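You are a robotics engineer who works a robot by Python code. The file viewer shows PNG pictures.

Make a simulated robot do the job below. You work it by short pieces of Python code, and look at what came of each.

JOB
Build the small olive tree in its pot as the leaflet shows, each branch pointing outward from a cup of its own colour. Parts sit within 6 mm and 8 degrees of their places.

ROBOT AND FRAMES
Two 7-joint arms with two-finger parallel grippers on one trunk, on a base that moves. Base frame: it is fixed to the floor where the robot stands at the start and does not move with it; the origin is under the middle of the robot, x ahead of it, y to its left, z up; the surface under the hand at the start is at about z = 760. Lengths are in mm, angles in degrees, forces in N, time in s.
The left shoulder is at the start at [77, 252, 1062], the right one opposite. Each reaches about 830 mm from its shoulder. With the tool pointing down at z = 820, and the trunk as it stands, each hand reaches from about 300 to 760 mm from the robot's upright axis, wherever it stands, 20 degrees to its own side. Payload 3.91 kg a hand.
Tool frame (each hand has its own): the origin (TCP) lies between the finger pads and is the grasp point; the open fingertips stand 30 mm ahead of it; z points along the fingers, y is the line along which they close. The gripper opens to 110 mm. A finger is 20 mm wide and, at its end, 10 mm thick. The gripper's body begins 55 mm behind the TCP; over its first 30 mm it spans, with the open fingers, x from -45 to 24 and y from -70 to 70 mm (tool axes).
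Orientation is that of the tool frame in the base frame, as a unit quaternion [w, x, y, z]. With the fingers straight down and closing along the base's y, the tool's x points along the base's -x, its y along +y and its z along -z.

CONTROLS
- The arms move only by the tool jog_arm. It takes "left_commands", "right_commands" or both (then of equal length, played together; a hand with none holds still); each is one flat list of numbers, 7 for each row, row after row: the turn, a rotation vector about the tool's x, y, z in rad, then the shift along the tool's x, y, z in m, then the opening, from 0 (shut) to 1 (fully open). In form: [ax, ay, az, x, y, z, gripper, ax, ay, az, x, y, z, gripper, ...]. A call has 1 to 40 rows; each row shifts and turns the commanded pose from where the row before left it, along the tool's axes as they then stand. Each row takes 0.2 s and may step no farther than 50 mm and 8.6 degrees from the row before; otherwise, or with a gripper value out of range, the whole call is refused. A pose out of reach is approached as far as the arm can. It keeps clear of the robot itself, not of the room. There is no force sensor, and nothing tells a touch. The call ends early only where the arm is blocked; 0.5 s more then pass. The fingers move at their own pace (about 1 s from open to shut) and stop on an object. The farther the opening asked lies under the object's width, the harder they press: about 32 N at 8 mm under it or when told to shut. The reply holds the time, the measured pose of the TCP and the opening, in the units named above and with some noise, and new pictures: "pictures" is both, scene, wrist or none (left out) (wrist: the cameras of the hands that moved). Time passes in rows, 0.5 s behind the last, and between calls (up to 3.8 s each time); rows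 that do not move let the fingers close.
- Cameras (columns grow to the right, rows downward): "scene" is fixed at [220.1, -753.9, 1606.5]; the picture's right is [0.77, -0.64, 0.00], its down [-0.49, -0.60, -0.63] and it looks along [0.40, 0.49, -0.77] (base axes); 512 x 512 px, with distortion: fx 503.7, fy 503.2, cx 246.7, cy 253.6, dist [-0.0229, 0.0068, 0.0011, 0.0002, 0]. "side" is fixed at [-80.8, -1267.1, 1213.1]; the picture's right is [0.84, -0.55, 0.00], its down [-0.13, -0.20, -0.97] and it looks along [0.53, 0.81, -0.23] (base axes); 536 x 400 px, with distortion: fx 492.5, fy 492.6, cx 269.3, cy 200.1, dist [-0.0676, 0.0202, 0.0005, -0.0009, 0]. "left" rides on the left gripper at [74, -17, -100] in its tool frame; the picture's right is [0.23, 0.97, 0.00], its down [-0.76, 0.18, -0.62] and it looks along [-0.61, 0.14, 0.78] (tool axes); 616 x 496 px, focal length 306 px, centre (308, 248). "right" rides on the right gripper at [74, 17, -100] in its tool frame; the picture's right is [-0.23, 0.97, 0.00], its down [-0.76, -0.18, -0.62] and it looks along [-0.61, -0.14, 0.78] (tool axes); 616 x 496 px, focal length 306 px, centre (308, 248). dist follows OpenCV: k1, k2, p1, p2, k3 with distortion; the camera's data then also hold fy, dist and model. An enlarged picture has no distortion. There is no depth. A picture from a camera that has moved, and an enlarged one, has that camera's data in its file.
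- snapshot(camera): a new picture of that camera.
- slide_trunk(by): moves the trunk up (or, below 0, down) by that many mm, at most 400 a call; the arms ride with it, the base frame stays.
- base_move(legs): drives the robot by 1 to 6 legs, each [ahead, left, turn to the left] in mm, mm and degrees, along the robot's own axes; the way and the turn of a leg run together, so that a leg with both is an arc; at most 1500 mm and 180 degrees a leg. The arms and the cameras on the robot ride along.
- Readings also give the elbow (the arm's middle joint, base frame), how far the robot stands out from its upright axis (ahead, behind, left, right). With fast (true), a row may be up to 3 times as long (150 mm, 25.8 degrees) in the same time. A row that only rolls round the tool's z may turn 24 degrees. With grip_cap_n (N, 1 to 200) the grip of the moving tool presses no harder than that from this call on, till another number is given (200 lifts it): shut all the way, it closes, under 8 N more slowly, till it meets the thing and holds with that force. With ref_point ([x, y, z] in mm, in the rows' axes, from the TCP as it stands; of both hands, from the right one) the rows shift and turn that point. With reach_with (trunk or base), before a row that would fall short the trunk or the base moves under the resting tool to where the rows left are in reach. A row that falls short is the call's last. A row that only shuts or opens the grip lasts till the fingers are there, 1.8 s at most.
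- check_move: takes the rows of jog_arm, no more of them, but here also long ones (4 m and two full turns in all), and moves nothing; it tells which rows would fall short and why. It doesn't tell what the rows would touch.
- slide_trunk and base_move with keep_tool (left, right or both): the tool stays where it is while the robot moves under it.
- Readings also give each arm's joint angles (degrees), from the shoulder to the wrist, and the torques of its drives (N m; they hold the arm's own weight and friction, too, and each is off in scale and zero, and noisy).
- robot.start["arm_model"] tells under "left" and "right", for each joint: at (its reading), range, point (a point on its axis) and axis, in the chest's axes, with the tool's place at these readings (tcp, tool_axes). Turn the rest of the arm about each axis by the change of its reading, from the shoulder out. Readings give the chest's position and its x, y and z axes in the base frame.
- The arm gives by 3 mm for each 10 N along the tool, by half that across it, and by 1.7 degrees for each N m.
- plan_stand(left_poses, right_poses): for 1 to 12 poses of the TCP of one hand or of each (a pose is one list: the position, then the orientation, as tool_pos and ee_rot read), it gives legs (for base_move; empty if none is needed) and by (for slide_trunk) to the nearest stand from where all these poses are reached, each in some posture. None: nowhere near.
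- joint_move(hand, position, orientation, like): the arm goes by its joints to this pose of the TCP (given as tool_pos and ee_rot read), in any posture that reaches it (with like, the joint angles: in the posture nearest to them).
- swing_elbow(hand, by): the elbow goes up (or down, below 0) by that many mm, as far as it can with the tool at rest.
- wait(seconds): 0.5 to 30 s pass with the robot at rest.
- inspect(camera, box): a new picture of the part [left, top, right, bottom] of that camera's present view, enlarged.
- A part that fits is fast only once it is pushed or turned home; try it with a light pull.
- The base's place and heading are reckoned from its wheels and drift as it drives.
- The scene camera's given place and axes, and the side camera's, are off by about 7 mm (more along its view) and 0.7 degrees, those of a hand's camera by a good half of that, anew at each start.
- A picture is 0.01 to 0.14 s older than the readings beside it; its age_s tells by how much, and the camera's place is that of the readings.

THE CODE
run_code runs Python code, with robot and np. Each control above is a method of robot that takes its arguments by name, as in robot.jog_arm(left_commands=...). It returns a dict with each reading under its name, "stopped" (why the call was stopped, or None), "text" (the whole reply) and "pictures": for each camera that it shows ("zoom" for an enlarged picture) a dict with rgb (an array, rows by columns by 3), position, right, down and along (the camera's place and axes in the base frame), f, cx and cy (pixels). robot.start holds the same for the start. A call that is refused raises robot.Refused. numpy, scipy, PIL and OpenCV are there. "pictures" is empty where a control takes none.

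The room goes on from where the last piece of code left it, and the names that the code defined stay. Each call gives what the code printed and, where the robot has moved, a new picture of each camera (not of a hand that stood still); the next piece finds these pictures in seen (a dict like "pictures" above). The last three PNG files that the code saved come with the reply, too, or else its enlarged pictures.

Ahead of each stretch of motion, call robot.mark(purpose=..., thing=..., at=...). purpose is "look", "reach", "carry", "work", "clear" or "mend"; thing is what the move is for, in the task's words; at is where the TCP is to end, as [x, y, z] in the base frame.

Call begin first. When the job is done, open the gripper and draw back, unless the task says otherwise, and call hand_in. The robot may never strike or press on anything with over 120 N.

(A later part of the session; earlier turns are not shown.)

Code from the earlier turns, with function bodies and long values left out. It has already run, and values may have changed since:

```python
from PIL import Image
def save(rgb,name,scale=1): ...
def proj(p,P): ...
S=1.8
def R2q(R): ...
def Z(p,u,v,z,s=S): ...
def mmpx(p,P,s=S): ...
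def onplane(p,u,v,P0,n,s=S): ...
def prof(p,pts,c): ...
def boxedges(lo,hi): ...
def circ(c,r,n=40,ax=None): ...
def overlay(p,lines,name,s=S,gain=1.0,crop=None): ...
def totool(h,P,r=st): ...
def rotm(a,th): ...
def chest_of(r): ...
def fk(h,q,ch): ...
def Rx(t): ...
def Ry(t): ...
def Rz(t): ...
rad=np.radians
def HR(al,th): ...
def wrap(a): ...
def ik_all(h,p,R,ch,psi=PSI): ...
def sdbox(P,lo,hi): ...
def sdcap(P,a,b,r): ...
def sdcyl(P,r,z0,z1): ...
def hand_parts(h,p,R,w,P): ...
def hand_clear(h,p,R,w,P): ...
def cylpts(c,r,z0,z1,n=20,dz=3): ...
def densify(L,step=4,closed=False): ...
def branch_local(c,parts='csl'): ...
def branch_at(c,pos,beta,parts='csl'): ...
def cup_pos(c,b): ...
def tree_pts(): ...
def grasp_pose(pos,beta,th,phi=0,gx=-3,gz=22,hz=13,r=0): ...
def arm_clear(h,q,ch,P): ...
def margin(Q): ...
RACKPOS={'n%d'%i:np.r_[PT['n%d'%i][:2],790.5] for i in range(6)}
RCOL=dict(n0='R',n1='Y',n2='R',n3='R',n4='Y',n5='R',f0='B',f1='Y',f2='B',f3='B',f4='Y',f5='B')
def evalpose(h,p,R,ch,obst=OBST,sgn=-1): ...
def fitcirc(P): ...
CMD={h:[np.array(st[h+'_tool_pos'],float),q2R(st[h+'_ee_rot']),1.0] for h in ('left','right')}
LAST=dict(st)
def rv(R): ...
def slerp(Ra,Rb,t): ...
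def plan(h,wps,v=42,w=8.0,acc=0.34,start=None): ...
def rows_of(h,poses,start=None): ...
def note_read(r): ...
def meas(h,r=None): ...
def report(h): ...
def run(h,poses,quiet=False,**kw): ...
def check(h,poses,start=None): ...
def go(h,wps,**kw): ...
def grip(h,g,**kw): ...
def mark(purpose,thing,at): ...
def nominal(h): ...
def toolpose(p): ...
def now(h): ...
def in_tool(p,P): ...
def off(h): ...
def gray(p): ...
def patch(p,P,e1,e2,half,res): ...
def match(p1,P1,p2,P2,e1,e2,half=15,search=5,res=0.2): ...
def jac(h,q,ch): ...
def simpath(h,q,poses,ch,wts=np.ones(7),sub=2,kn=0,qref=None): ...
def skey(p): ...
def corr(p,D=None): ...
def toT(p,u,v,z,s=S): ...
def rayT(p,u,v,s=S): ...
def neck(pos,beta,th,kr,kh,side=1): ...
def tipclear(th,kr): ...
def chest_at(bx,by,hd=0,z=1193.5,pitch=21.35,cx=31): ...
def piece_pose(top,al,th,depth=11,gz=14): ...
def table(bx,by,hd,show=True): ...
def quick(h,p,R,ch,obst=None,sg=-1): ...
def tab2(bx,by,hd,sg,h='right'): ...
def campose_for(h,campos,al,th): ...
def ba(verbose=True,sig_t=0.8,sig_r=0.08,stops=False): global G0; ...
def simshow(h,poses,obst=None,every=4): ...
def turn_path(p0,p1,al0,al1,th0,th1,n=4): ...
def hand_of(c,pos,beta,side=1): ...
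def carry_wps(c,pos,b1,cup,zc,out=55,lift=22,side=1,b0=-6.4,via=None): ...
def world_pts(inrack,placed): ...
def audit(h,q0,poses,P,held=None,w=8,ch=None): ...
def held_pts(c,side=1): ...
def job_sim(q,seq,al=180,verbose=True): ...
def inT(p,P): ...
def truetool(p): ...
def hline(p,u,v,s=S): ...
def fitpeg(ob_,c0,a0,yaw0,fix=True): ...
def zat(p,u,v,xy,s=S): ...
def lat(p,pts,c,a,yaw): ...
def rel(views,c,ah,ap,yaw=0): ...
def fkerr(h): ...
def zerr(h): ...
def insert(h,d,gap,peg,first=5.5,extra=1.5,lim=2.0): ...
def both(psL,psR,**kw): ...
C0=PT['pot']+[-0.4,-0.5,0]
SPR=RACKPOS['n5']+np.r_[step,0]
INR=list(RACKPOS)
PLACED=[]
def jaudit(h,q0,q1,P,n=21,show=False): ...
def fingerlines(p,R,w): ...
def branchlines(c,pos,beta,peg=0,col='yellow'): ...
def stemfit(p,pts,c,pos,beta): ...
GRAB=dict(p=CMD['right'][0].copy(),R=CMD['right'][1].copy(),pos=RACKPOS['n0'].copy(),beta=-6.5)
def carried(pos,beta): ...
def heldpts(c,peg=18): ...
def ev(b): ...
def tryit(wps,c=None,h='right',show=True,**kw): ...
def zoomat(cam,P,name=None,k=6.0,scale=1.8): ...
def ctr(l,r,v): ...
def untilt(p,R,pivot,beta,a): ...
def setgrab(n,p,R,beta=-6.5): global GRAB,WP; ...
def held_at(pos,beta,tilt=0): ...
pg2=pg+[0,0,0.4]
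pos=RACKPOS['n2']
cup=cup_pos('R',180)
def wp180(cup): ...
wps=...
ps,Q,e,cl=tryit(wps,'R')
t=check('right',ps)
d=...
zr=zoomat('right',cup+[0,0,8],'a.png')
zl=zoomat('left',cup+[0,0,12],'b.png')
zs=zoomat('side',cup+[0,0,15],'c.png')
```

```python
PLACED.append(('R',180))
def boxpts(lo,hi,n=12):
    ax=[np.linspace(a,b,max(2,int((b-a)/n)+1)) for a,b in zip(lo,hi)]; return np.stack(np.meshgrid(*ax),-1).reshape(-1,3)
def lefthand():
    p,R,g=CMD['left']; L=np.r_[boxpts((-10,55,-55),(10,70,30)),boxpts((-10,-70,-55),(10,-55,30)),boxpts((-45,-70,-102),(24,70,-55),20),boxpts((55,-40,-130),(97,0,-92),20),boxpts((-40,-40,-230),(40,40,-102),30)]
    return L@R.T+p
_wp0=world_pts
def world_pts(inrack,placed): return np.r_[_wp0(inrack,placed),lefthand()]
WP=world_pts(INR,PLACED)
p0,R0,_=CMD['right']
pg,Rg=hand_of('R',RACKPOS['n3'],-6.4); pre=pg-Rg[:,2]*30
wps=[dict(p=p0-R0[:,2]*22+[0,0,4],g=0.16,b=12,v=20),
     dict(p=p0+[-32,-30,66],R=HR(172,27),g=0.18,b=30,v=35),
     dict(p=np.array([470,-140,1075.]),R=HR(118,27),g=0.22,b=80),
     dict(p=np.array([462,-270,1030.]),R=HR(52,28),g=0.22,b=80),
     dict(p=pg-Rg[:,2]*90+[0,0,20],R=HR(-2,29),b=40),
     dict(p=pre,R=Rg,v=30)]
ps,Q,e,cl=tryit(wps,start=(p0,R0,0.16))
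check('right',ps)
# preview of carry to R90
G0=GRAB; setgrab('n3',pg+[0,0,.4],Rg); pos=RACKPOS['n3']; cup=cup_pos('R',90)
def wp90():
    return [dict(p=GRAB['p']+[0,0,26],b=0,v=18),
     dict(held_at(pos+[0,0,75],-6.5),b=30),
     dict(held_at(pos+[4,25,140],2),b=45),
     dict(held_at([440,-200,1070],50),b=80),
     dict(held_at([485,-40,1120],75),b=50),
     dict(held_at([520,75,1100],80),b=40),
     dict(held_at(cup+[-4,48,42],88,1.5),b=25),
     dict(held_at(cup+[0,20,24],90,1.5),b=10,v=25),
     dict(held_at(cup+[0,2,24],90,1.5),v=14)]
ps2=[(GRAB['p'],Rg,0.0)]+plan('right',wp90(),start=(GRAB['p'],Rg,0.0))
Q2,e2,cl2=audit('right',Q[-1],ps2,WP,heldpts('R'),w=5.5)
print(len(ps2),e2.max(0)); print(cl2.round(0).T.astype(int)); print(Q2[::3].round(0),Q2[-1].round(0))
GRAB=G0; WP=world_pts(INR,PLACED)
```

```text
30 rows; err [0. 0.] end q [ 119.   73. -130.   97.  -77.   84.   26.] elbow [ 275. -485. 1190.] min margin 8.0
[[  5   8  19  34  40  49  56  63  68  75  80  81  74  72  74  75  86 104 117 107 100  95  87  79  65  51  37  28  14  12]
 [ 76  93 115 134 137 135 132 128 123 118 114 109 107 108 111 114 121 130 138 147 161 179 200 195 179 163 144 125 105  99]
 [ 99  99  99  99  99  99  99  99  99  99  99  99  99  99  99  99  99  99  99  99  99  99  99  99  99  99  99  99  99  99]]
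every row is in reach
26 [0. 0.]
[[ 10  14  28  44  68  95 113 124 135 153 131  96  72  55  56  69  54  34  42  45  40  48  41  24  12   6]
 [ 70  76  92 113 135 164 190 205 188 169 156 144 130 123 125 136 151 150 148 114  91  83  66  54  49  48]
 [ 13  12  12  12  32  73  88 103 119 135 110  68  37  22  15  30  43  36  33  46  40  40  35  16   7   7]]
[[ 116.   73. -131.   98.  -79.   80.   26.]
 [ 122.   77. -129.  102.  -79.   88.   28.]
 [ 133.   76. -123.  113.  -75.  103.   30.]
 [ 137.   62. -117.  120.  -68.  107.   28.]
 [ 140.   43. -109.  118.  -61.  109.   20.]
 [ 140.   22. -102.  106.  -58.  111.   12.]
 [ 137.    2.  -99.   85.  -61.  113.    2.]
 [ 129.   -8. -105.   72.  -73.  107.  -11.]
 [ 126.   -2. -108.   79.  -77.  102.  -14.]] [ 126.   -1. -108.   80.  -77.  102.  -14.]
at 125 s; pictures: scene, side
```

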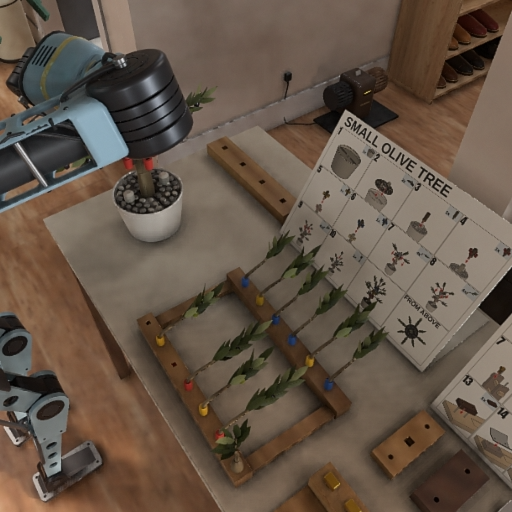

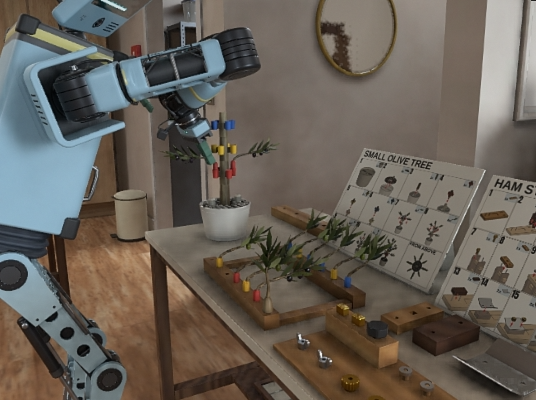

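```python
def release(ps,thing,nxt,pgr,g=0.16):
    p0,R0,_=CMD['right']; mark('clear',thing,ps[3][0]); run('right',[(p0,R0,g)],quiet=True); print('opened',LAST['right_grip_width'])
    mark('reach',nxt,pgr); run('right',ps)
def lookgrasp(n,pg,Rg):
    z1=zoomat('right',RACKPOS[n]+[3,0,22],None,k=3.0)
    overlay(z1,branchlines(RCOL[n],RACKPOS[n],-6.4)+fingerlines(pg,Rg,17.6),'a.png',gain=1.3); return z1
release(ps,'red branch','red branch',pg)
z1=lookgrasp('n3',pg,Rg)
z2=zoomat('left',C0+[0,0,170],None,k=2.2); save(np.ascontiguousarray(z2['rgb'][::-1,::-1]),'b.png',1.8)
z3=zoomat('side',SPR+[0,0,100],'c.png',k=3.5)
```

```text
opened 17.7
right t 132.4 pos [ 434.1 -394.3  861.4] err [ 0.088  0.458 -0.813] rot [ 0.122  0.124 -0.027] fk [ 1.514 -1.111 -1.285] grip 23.8 
   q [113.0, 73.7, -122.3, 96.6, -78.8, 86.0, 25.7] elbow [276.4, -485.2, 1180.8] tq [11.56, 0.11, 7.15, -0.09, 0.15, 0.56, 0.08] stopped None
at 132 s; pictures: scene, right, side, a.png, b.png, c.png
```

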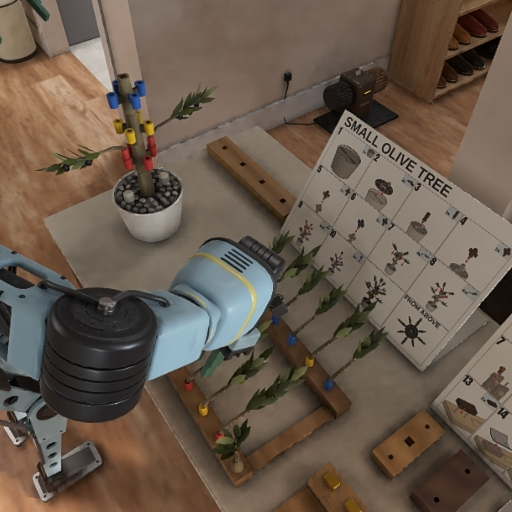

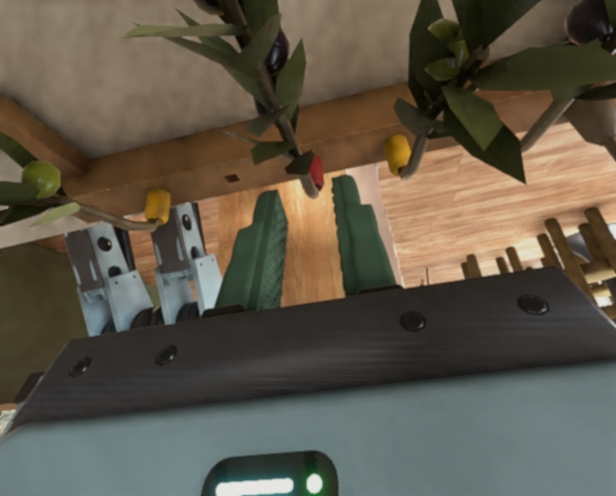

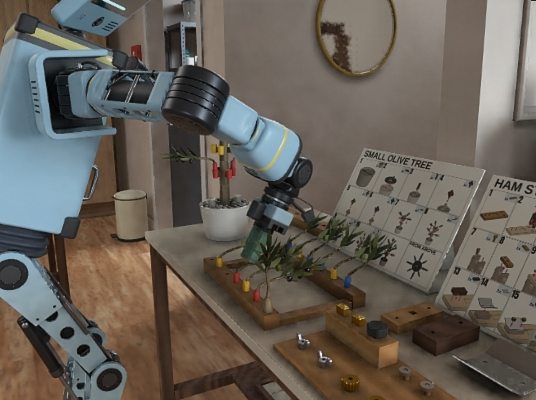

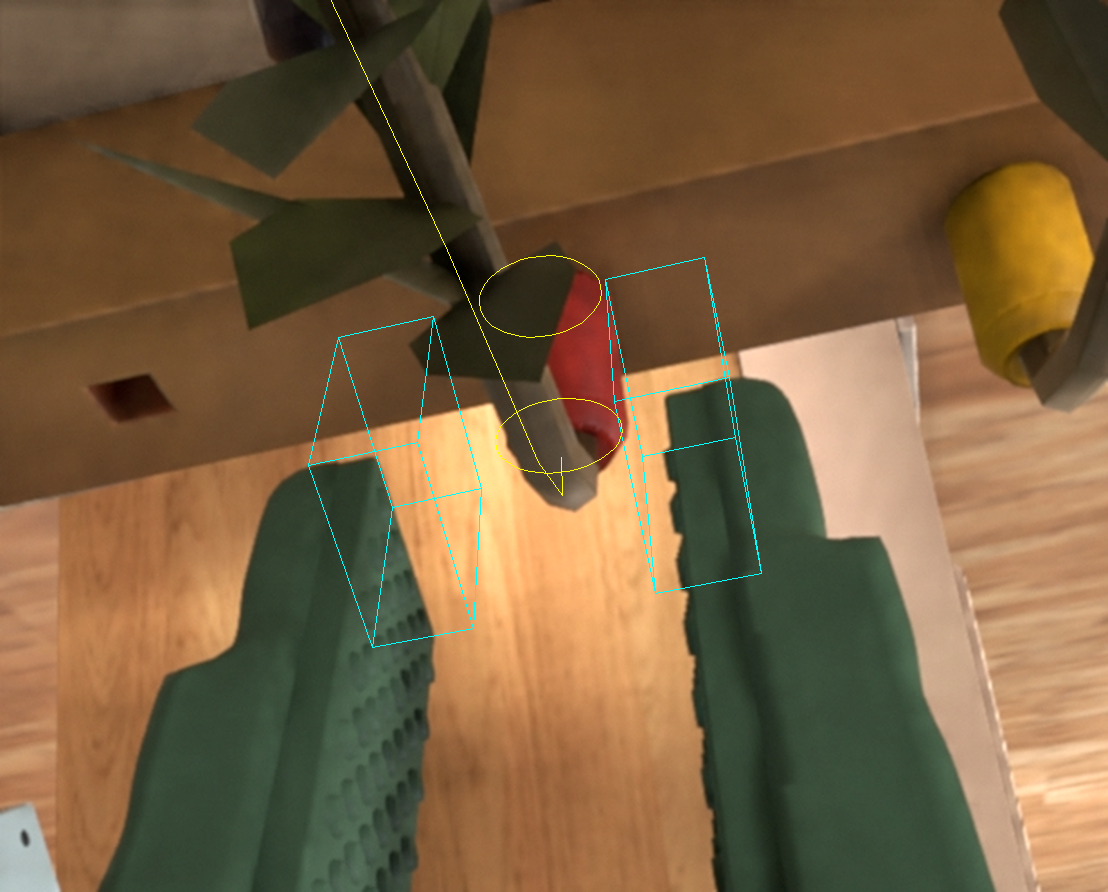

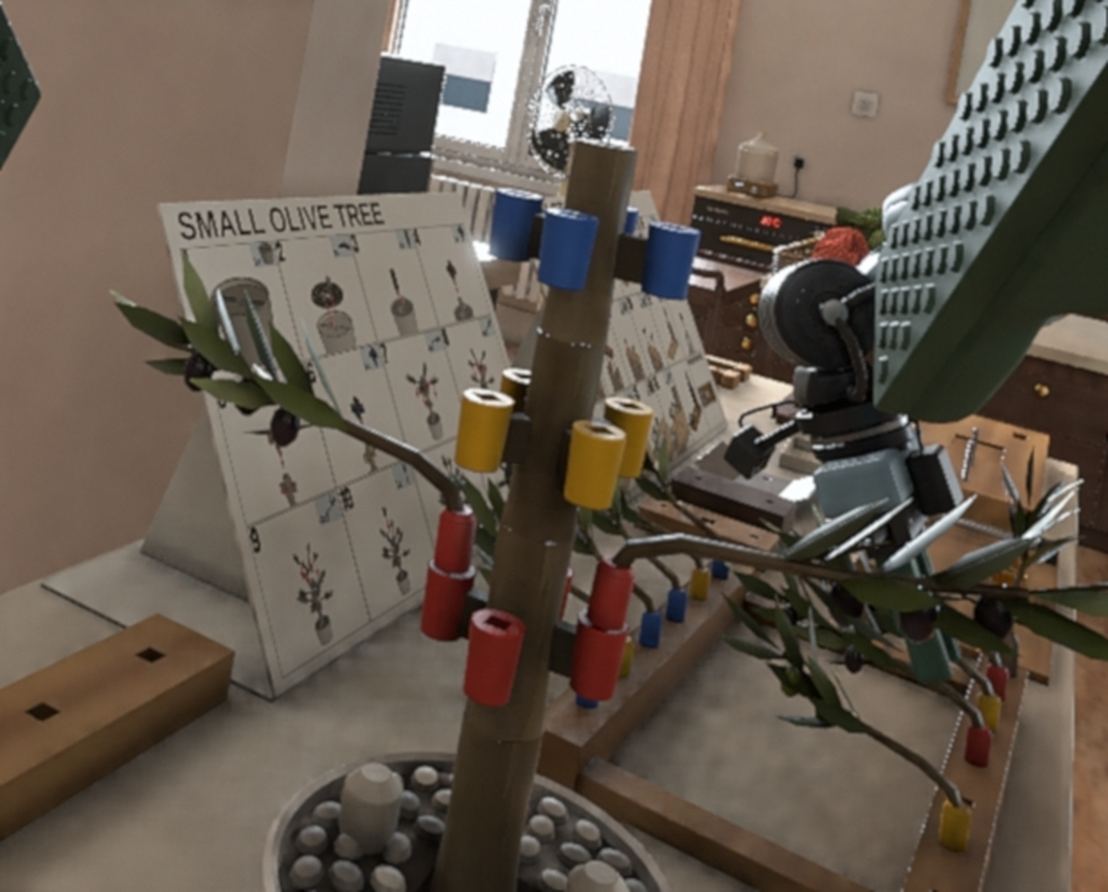

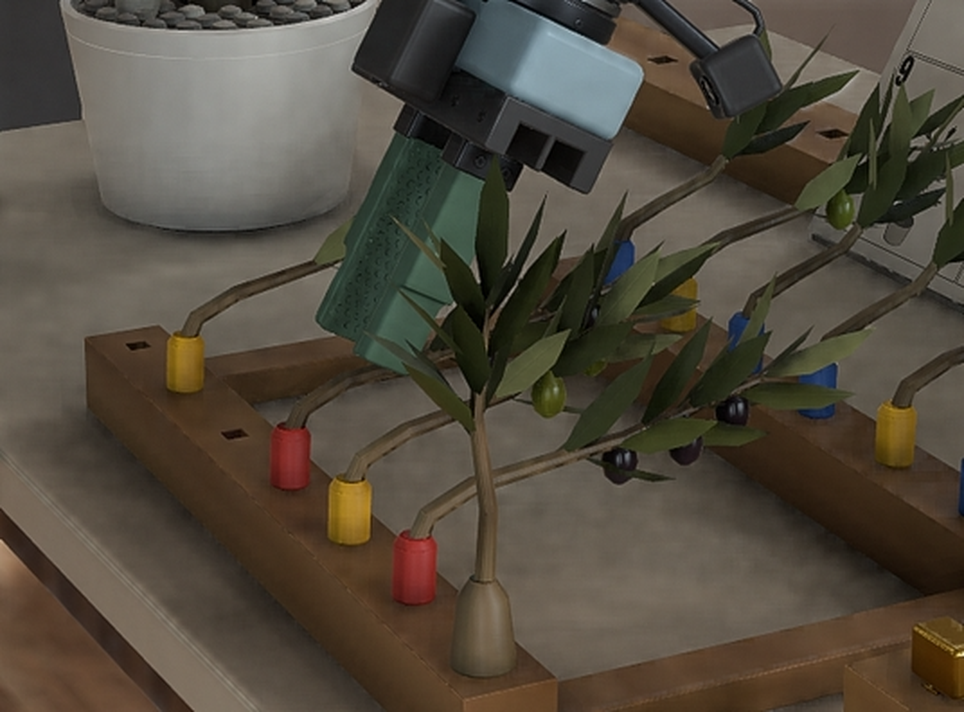

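```python
def grasp(n,pg,Rg,thing):
    mark('reach',thing,pg); go('right',[dict(p=pg,R=Rg,g=0.16)],v=18,quiet=True); run('right',[(pg,Rg,0.0)])
    INR.remove(n); setgrab(n,pg,Rg)
grasp('n3',pg+[0,-0.3,0.4],Rg,'red branch')
pos=RACKPOS['n3']; cup=cup_pos('R',90)
wps=[dict(p=GRAB['p']+[0,0,26],b=0,v=18),
     dict(held_at(pos+[0,0,75],-6.5),b=30),
     dict(held_at(pos+[4,25,140],4),b=45),
     dict(held_at([435,-215,1065],62),b=80),
     dict(held_at([480,-50,1120],88),b=50),
     dict(held_at([520,72,1105],88),b=45),
     dict(held_at(cup+[-4,46,42],90,1.5),b=25),
     dict(held_at(cup+[0,20,24],90,1.5),b=10,v=25),
     dict(held_at(cup+[0,2.3,24],90,1.5),v=14)]
ps,Q,e,cl=tryit(wps,'R')
t=check('right',ps)
z1=zoomat('right',RACKPOS['n3']+[3,0,15],'a.png',k=3.0)
```

```text
right t 134.3 pos [ 418.8 -392.6  835. ] err [-0.759  0.837 -1.374] rot [ 0.122  0.124 -0.027] fk [ 0.06  -0.705 -0.93 ] grip 5.6 
   q [109.7, 74.0, -123.2, 97.5, -80.3, 82.0, 26.2] elbow [266.7, -486.5, 1173.3] tq [10.54, 0.28, 6.68, -0.33, 0.23, 0.6, 0.07] stopped None
26 rows; err [0. 0.] end q [ 124.   -0. -105.   80.  -80.  104.  -13.] elbow [ 478. -142. 1263.] min margin 0.0
[[ 14  28  45  71  98 114 123 132 144 147 115  89  76  63  67  72  63  40  42  47  40  45  41  25  12   6]
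 [ 76  93 111 134 163 186 193 193 176 164 151 141 131 125 129 141 156 155 151 118  94  85  63  49  44  43]
 [ 12  12  12  36  74  87 100 117 128 130  97  71  56  34  34  43  54  43  30  44  39  37  35  17   7   7]]
every row is in reach
at 134 s; pictures: scene, right, side, a.png
```

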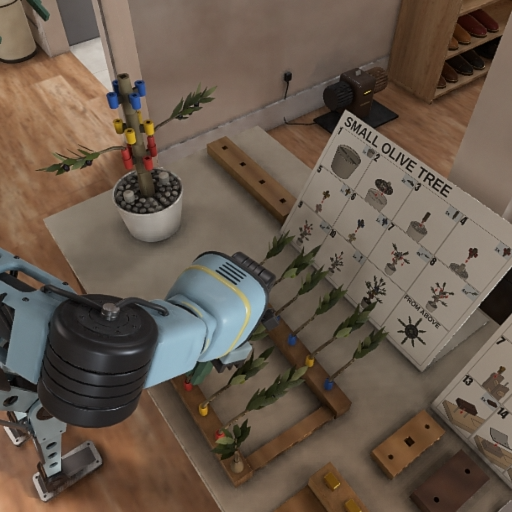

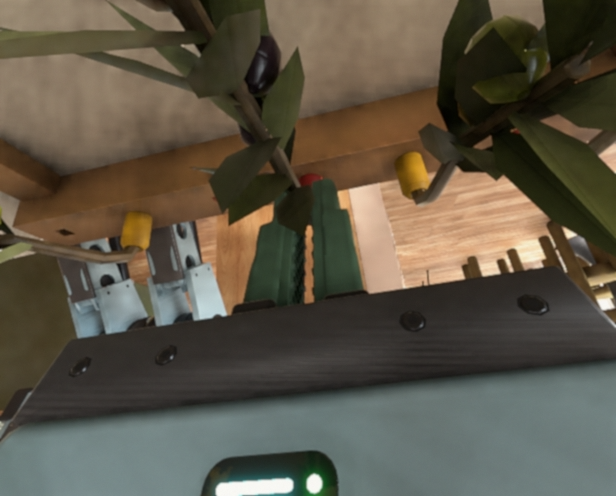

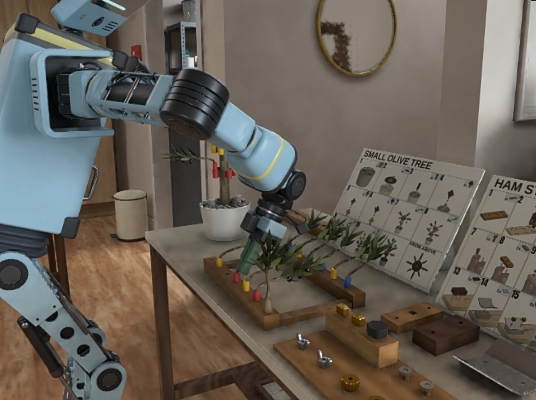

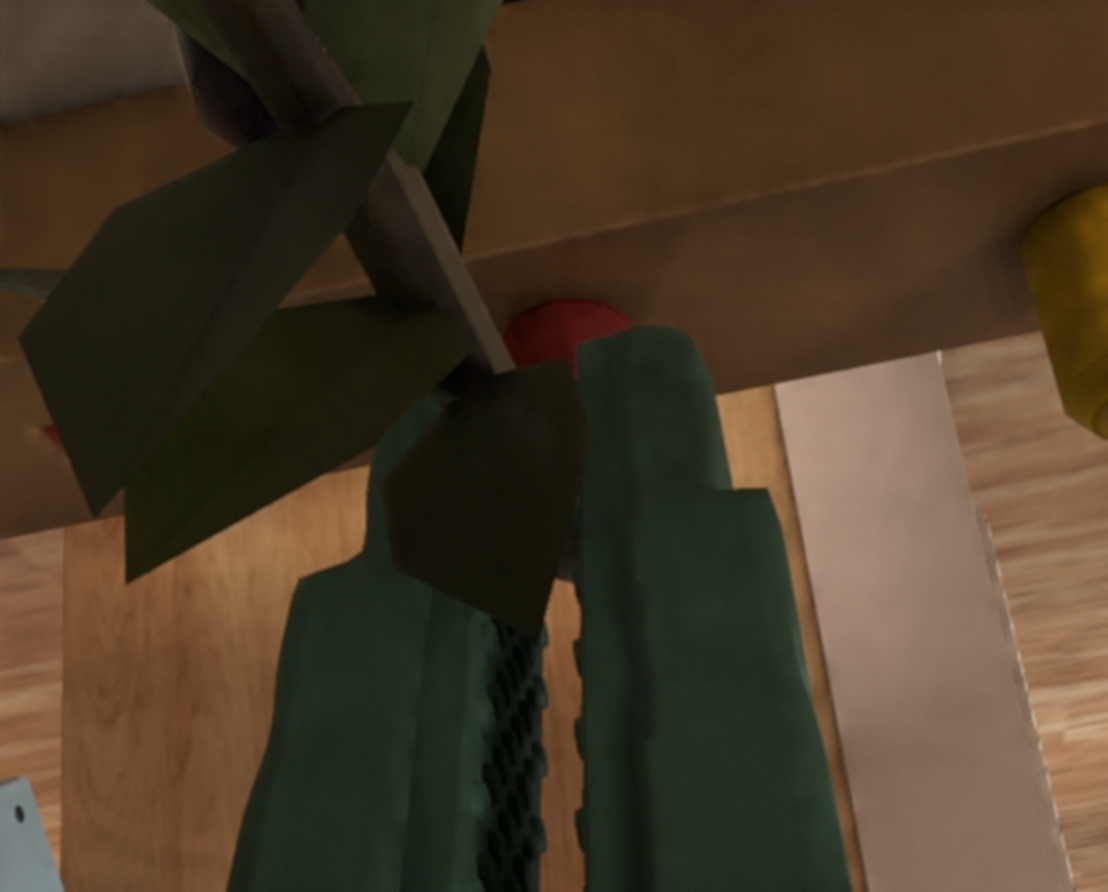

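```python
mark('carry','red branch',ps[-1][0])
run('right',ps)
def hoverpics(cup):
    return zoomat('right',cup+[0,0,8],'a.png'),zoomat('left',cup+[0,0,12],'b.png'),zoomat('side',cup+[0,0,15],'c.png')
zr,zl,zs=hoverpics(cup)
def seatcheck(dz=24):
    p,R,g=CMD['right']; Q,e,cl=audit('right',LAST['right_joint angles'],[(p-[0,0,z],R,g) for z in (0,dz/2,dz)],WP,None,w=17.6); print(cl.round(0).T[:2],margin(Q).round(0))
seatcheck()
```

```text
right t 139.9 pos [ 573.6   57.  1039.5] err [ 0.143 -1.361  2.573] rot [0.174 0.237 0.176] fk [ 0.085 -1.913  1.203] grip 5.6 
   q [134.1, -3.9, -118.2, 80.6, -67.5, 93.5, -16.6] elbow [459.0, -124.6, 1312.8] tq [18.11, 3.18, 6.42, -3.98, -0.03, 0.67, 0.04] stopped None
[[ 4.  5.  7.]
 [63. 54. 45.]] [19. 18. 18.]
at 140 s; pictures: scene, right, side, a.png, b.png, c.png
```

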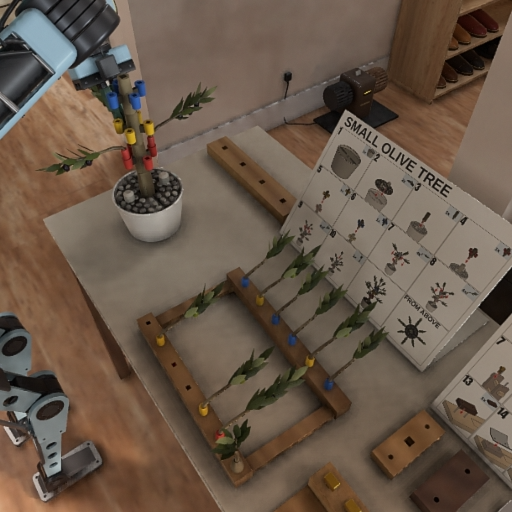

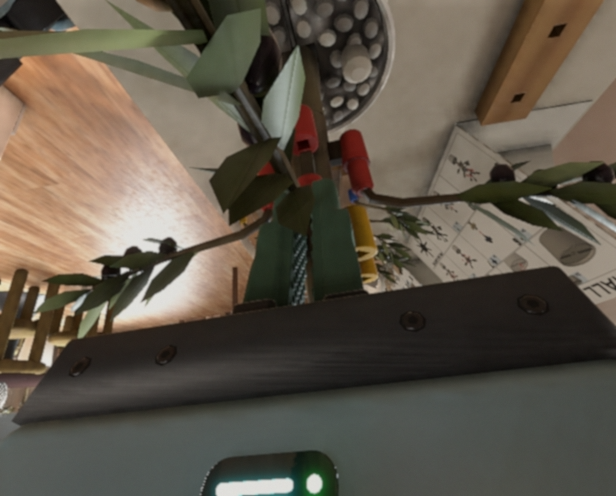

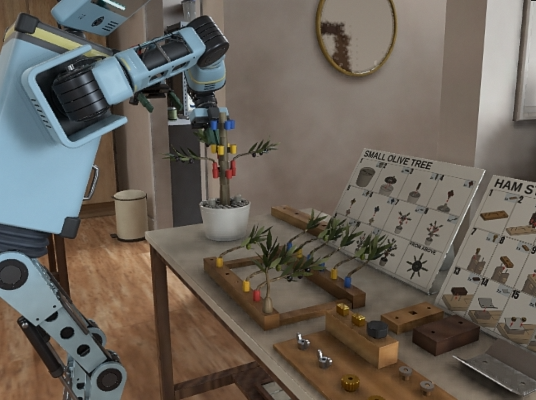

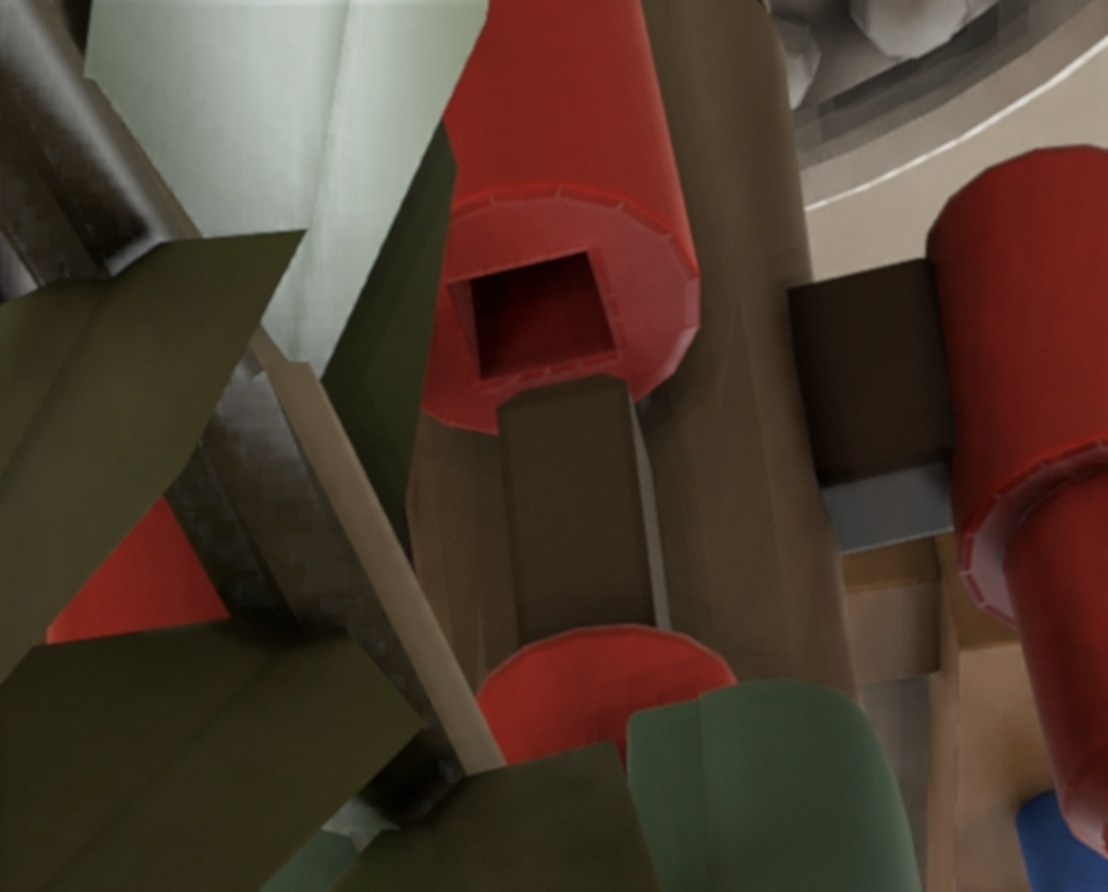

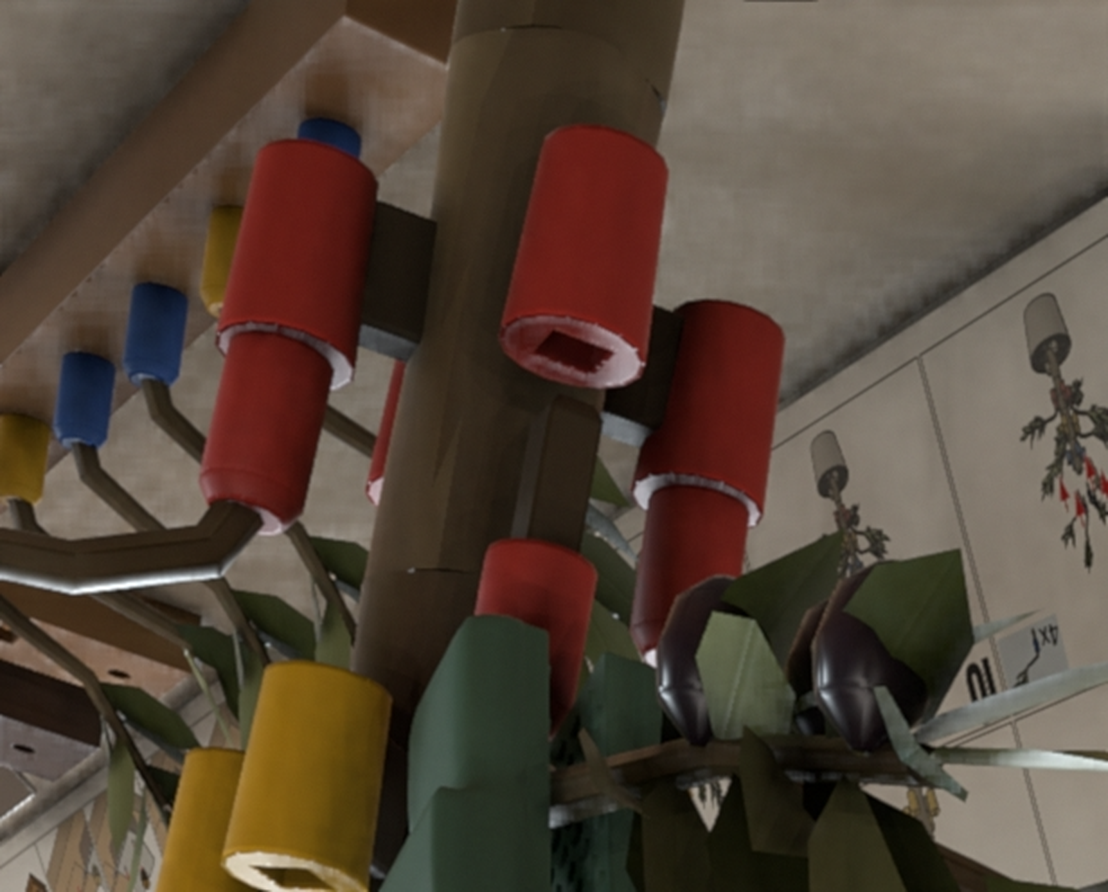

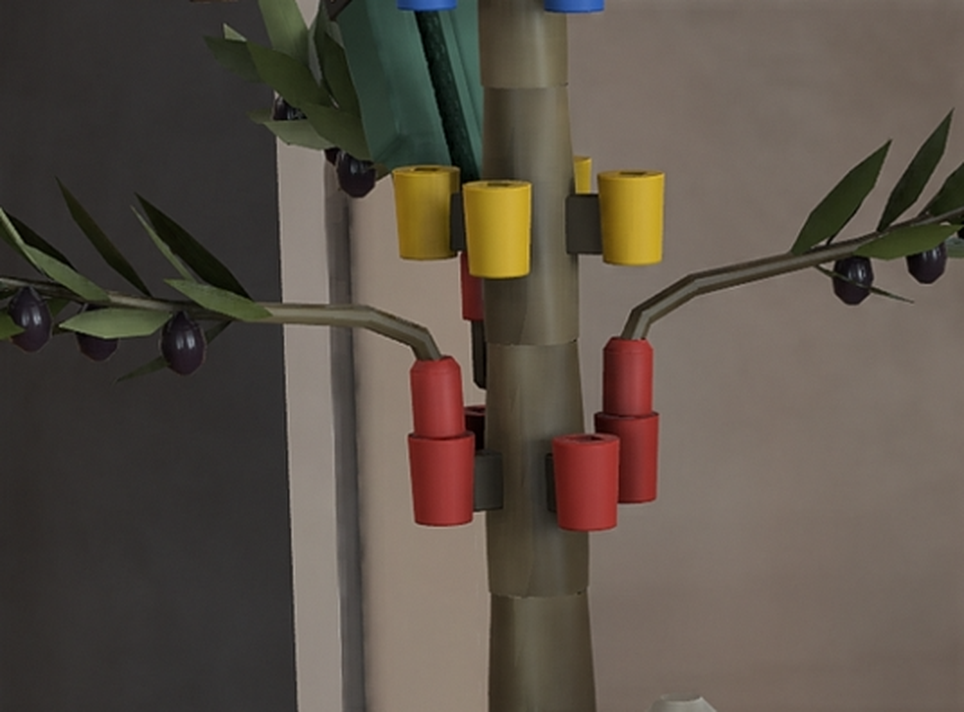

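```python
def crop(p,box,name,k=4,gain=1.6,gamma=0.7):
    a=(np.clip((p['rgb']/255.)**gamma*gain,0,1)*255).astype(np.uint8)
    im=Image.fromarray(a).resize((int(a.shape[1]*S*k),int(a.shape[0]*S*k)),Image.BICUBIC).crop([b*k for b in box]); im.save(name)
crop(zs,(400,280,600,480),'a.png',5,1.3)
def rel3(views,c,yaw=0,tilt=0,show=True):
    """views: (pic, hole obs, peg obs, weight); obs (u,v,local xyz) with u or v None; peg local is from collar-bottom centre"""
    Rr_=Rz(rad(yaw)); Rt=Rr_@Ry(rad(tilt)); A=[];b=[]
    for p,ho,po,w in views:
        q=corr(p); sh=[]
        for k in (0,1):
            r=[o[k]-proj(q,c+Rr_@np.array(o[2],float))[k]*S for o in ho if o[k] is not None]; sh.append(np.mean(r) if r else 0)
        for o in po:
            X=c+[0,0,23]+Rt@np.array(o[2],float); uv=proj(q,X)*S; J=np.array([(proj(q,X+e_)*S-uv) for e_ in np.eye(3)]).T; sc=np.linalg.norm(J,axis=1).max()
            for k in (0,1):
                if o[k] is not None: A.append(J[k]/sc*w); b.append((o[k]-sh[k]-uv[k])/sc*w)
    A=np.array(A);b=np.array(b); x=np.linalg.lstsq(A,b,rcond=None)[0]
    if show: print('d',x[:2].round(2),'gap',round(x[2]+23,2),'res',(A@x-b).round(2),'sd',np.sqrt(np.diag(np.linalg.inv(A.T@A))).round(2))
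    return x[:2],x[2]+23
a=3.55;b_=3.15
# local frame: x outward (yaw=90 -> +y), y = -X
d,gap=rel3([(zr,[(447,283,(a,a,0)),(589,251,(a,-a,0)),(616,349,(-a,-a,0)),(481,378,(-a,a,0))],[(498,408,(b_,b_,-18.5)),(628,383,(b_,-b_,-18.5))],1),
      (zl,[(553,330,(a,a,0)),(613,350,(a,-a,0)),(594,373,(-a,-a,0)),(535,353,(-a,a,0))],[(553,398,(b_,b_,-18.5)),(600,412,(b_,-b_,-18.5))],0.6),
      (zs,[(None,410,(0,0,0))],[(None,319,(0,0,0)),(None,388,(0,0,-19.5))],1)],cup,90)
```

```text
d [ 1.18 -1.46] gap 25.72 res [ 0.24 -0.02 -0.38 -0.06  0.05  0.08  0.05  0.32  0.03  0.09] sd [0.65 1.08 0.6 ]
at 140 s; pictures: a.png
```

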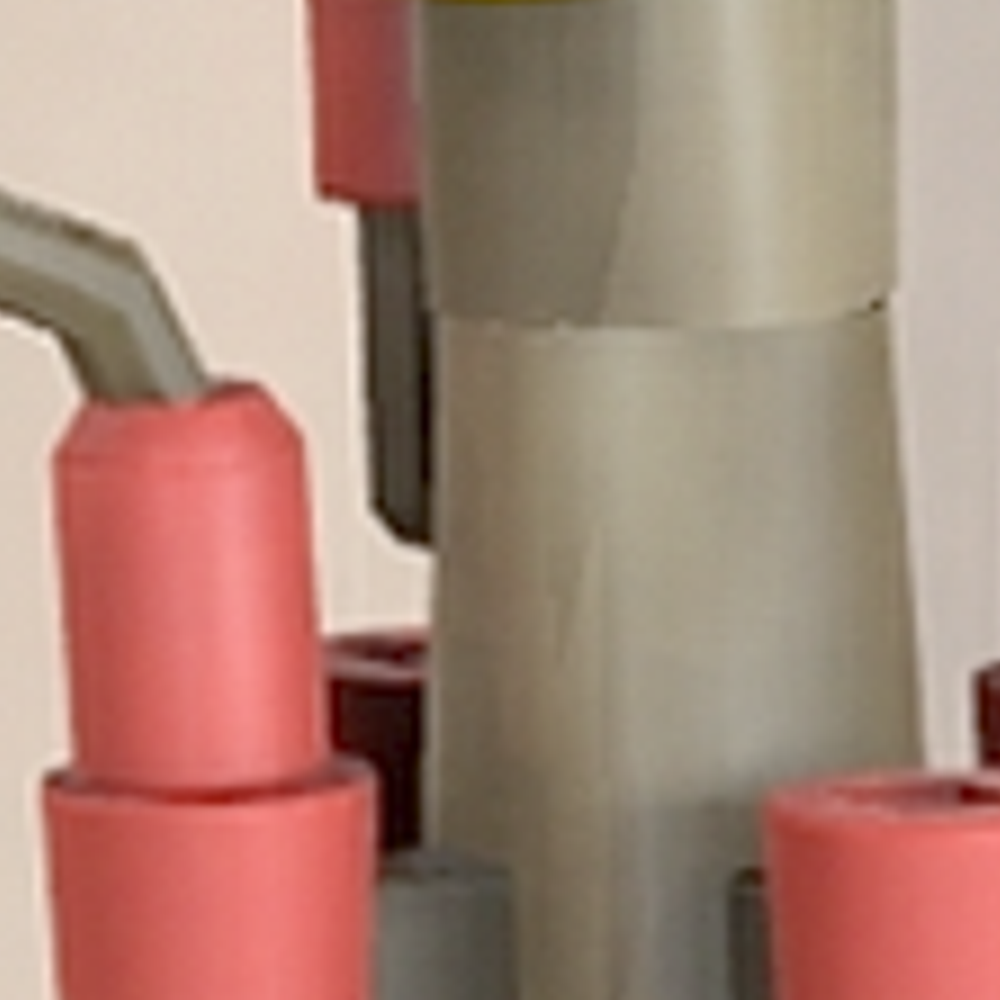

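```python
d=np.array([1.0,-1.0])
mark('carry','red branch',CMD['right'][0]+[-d[0],-d[1],-25.9])
ok=insert('right',d,25.6,19.5,first=4.5,extra=0.3,lim=1.6)
zr,zl,zs=hoverpics(cup)
```

```text
right t 141.1 pos [ 572.6   58.3 1027.7] err [ 0.143 -1.061  1.373] rot [0.174 0.237 0.176] fk [ 0.939 -1.579  0.811] grip 5.6 
   q [133.0, -4.3, -118.7, 80.5, -68.2, 92.7, -16.0] elbow [462.1, -119.3, 1305.1] tq [18.01, 3.0, 6.47, -3.59, -0.12, 0.47, 0.12] stopped None
lag -0.59
right t 142.1 pos [ 573.1   59.6 1013.1] err [0.643 0.239 2.073] rot [0.174 0.237 0.176] fk [ 1.145 -0.858  1.083] grip 5.6 
   q [131.5, -4.7, -119.5, 80.3, -69.1, 91.5, -15.5] elbow [465.9, -122.0, 1295.3] tq [17.14, 2.6, 5.74, -3.68, -0.22, 0.46, 0.07] stopped None
lag at seat -0.21
at 142 s; pictures: scene, right, side, a.png, b.png, c.png
```

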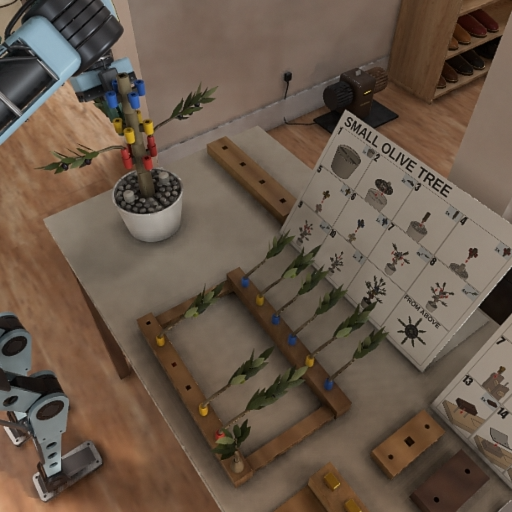

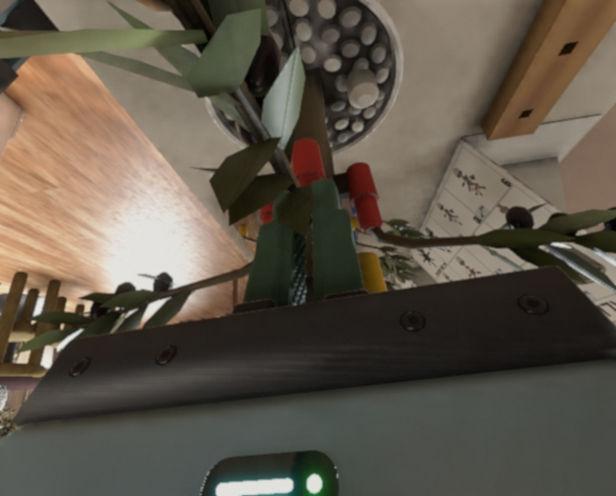

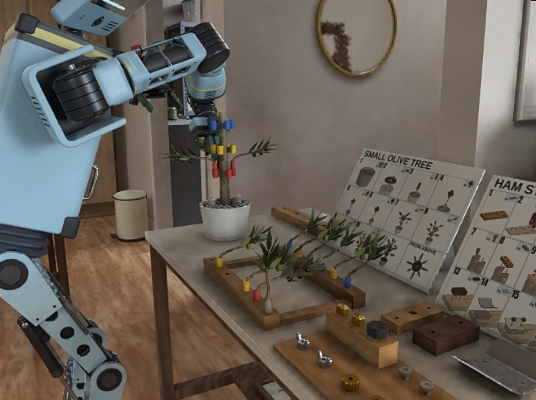

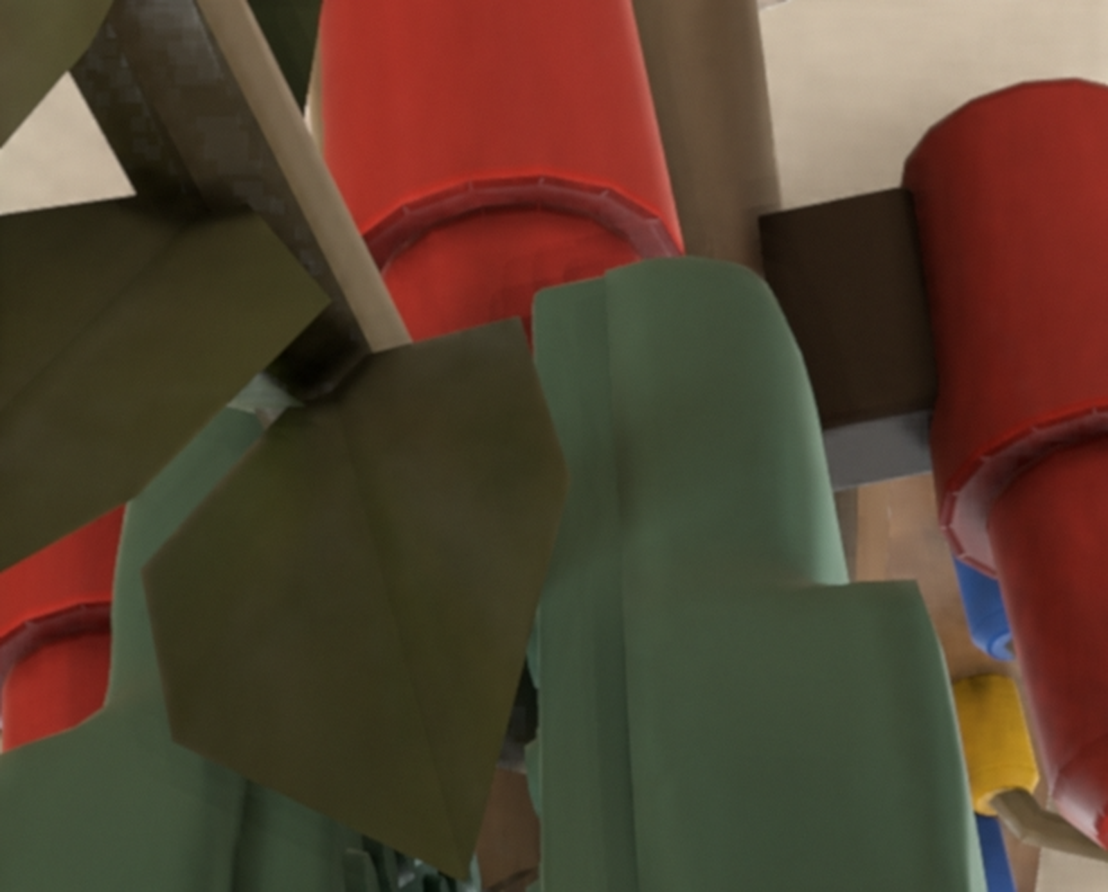

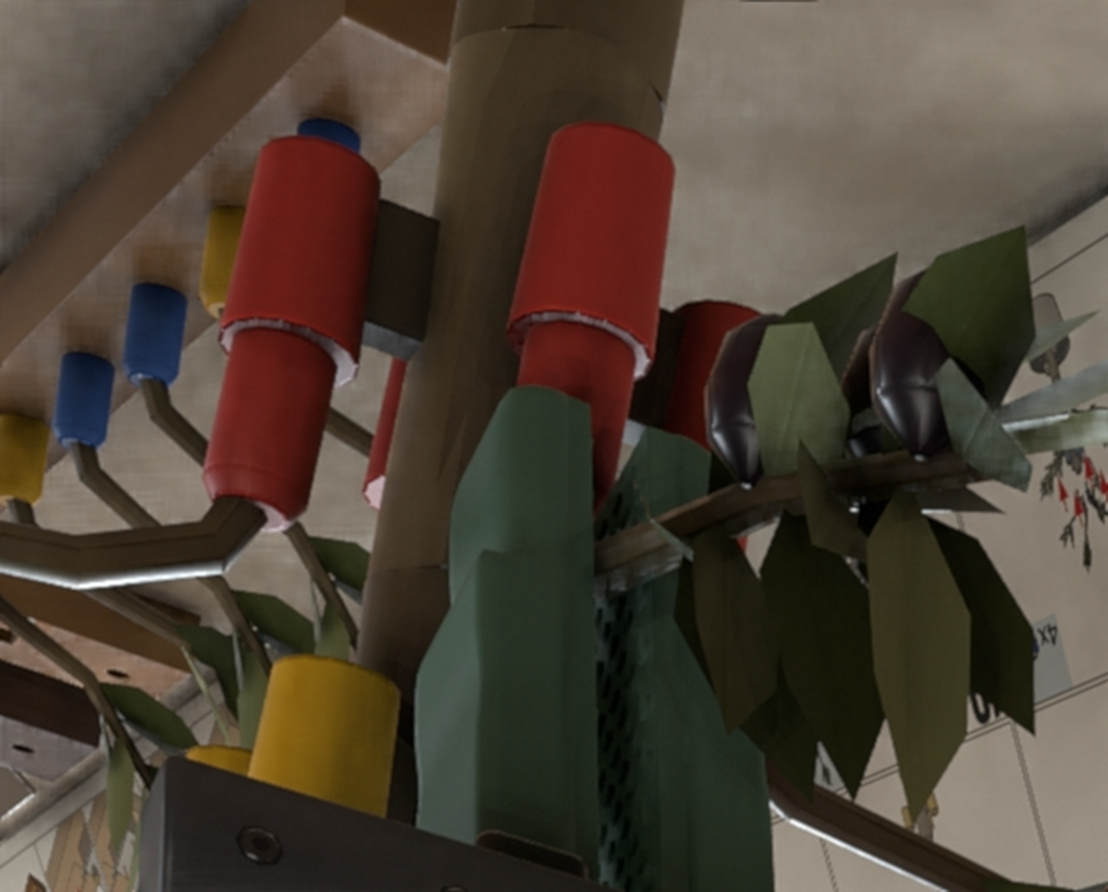

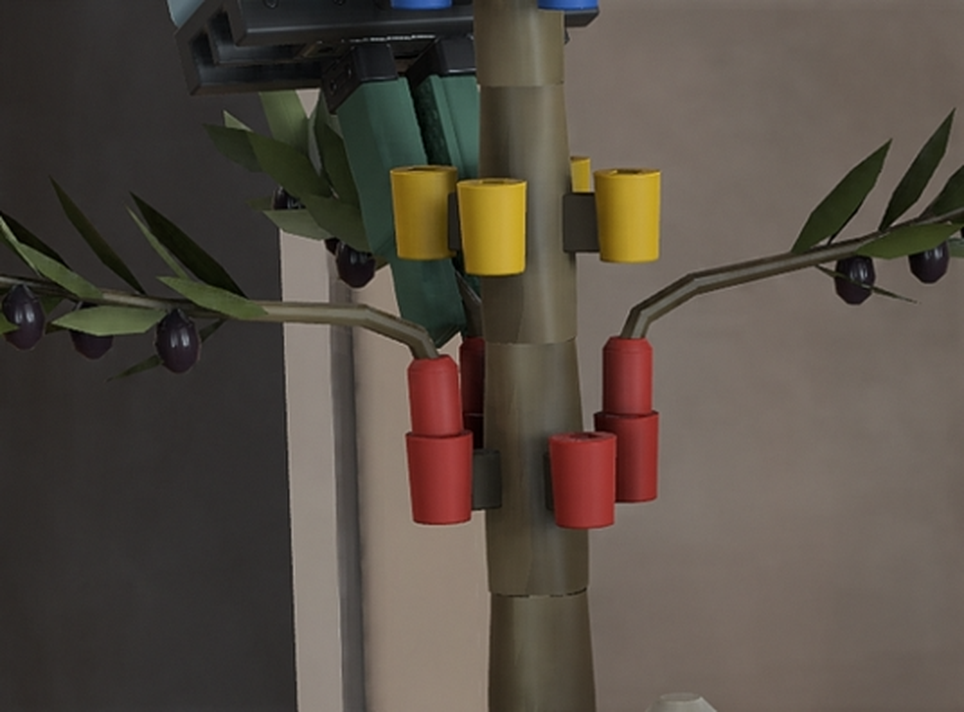

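```python
sp1=zoomat('side',SPR+[0,0,95],None,k=5.0); sp2=zoomat('scene',SPR+[0,0,95],None,k=6.0); sp3=zoomat('left',SPR+[0,0,95],None,k=6.0)
for p,nm in ((sp1,'a.png'),(sp2,'b.png'),(sp3,'c.png')):
    save((np.clip((p['rgb']/255.)**0.7*1.25,0,1)*255).astype(np.uint8),nm,1.8)
```

```text
at 142 s; pictures: a.png, b.png, c.png
```

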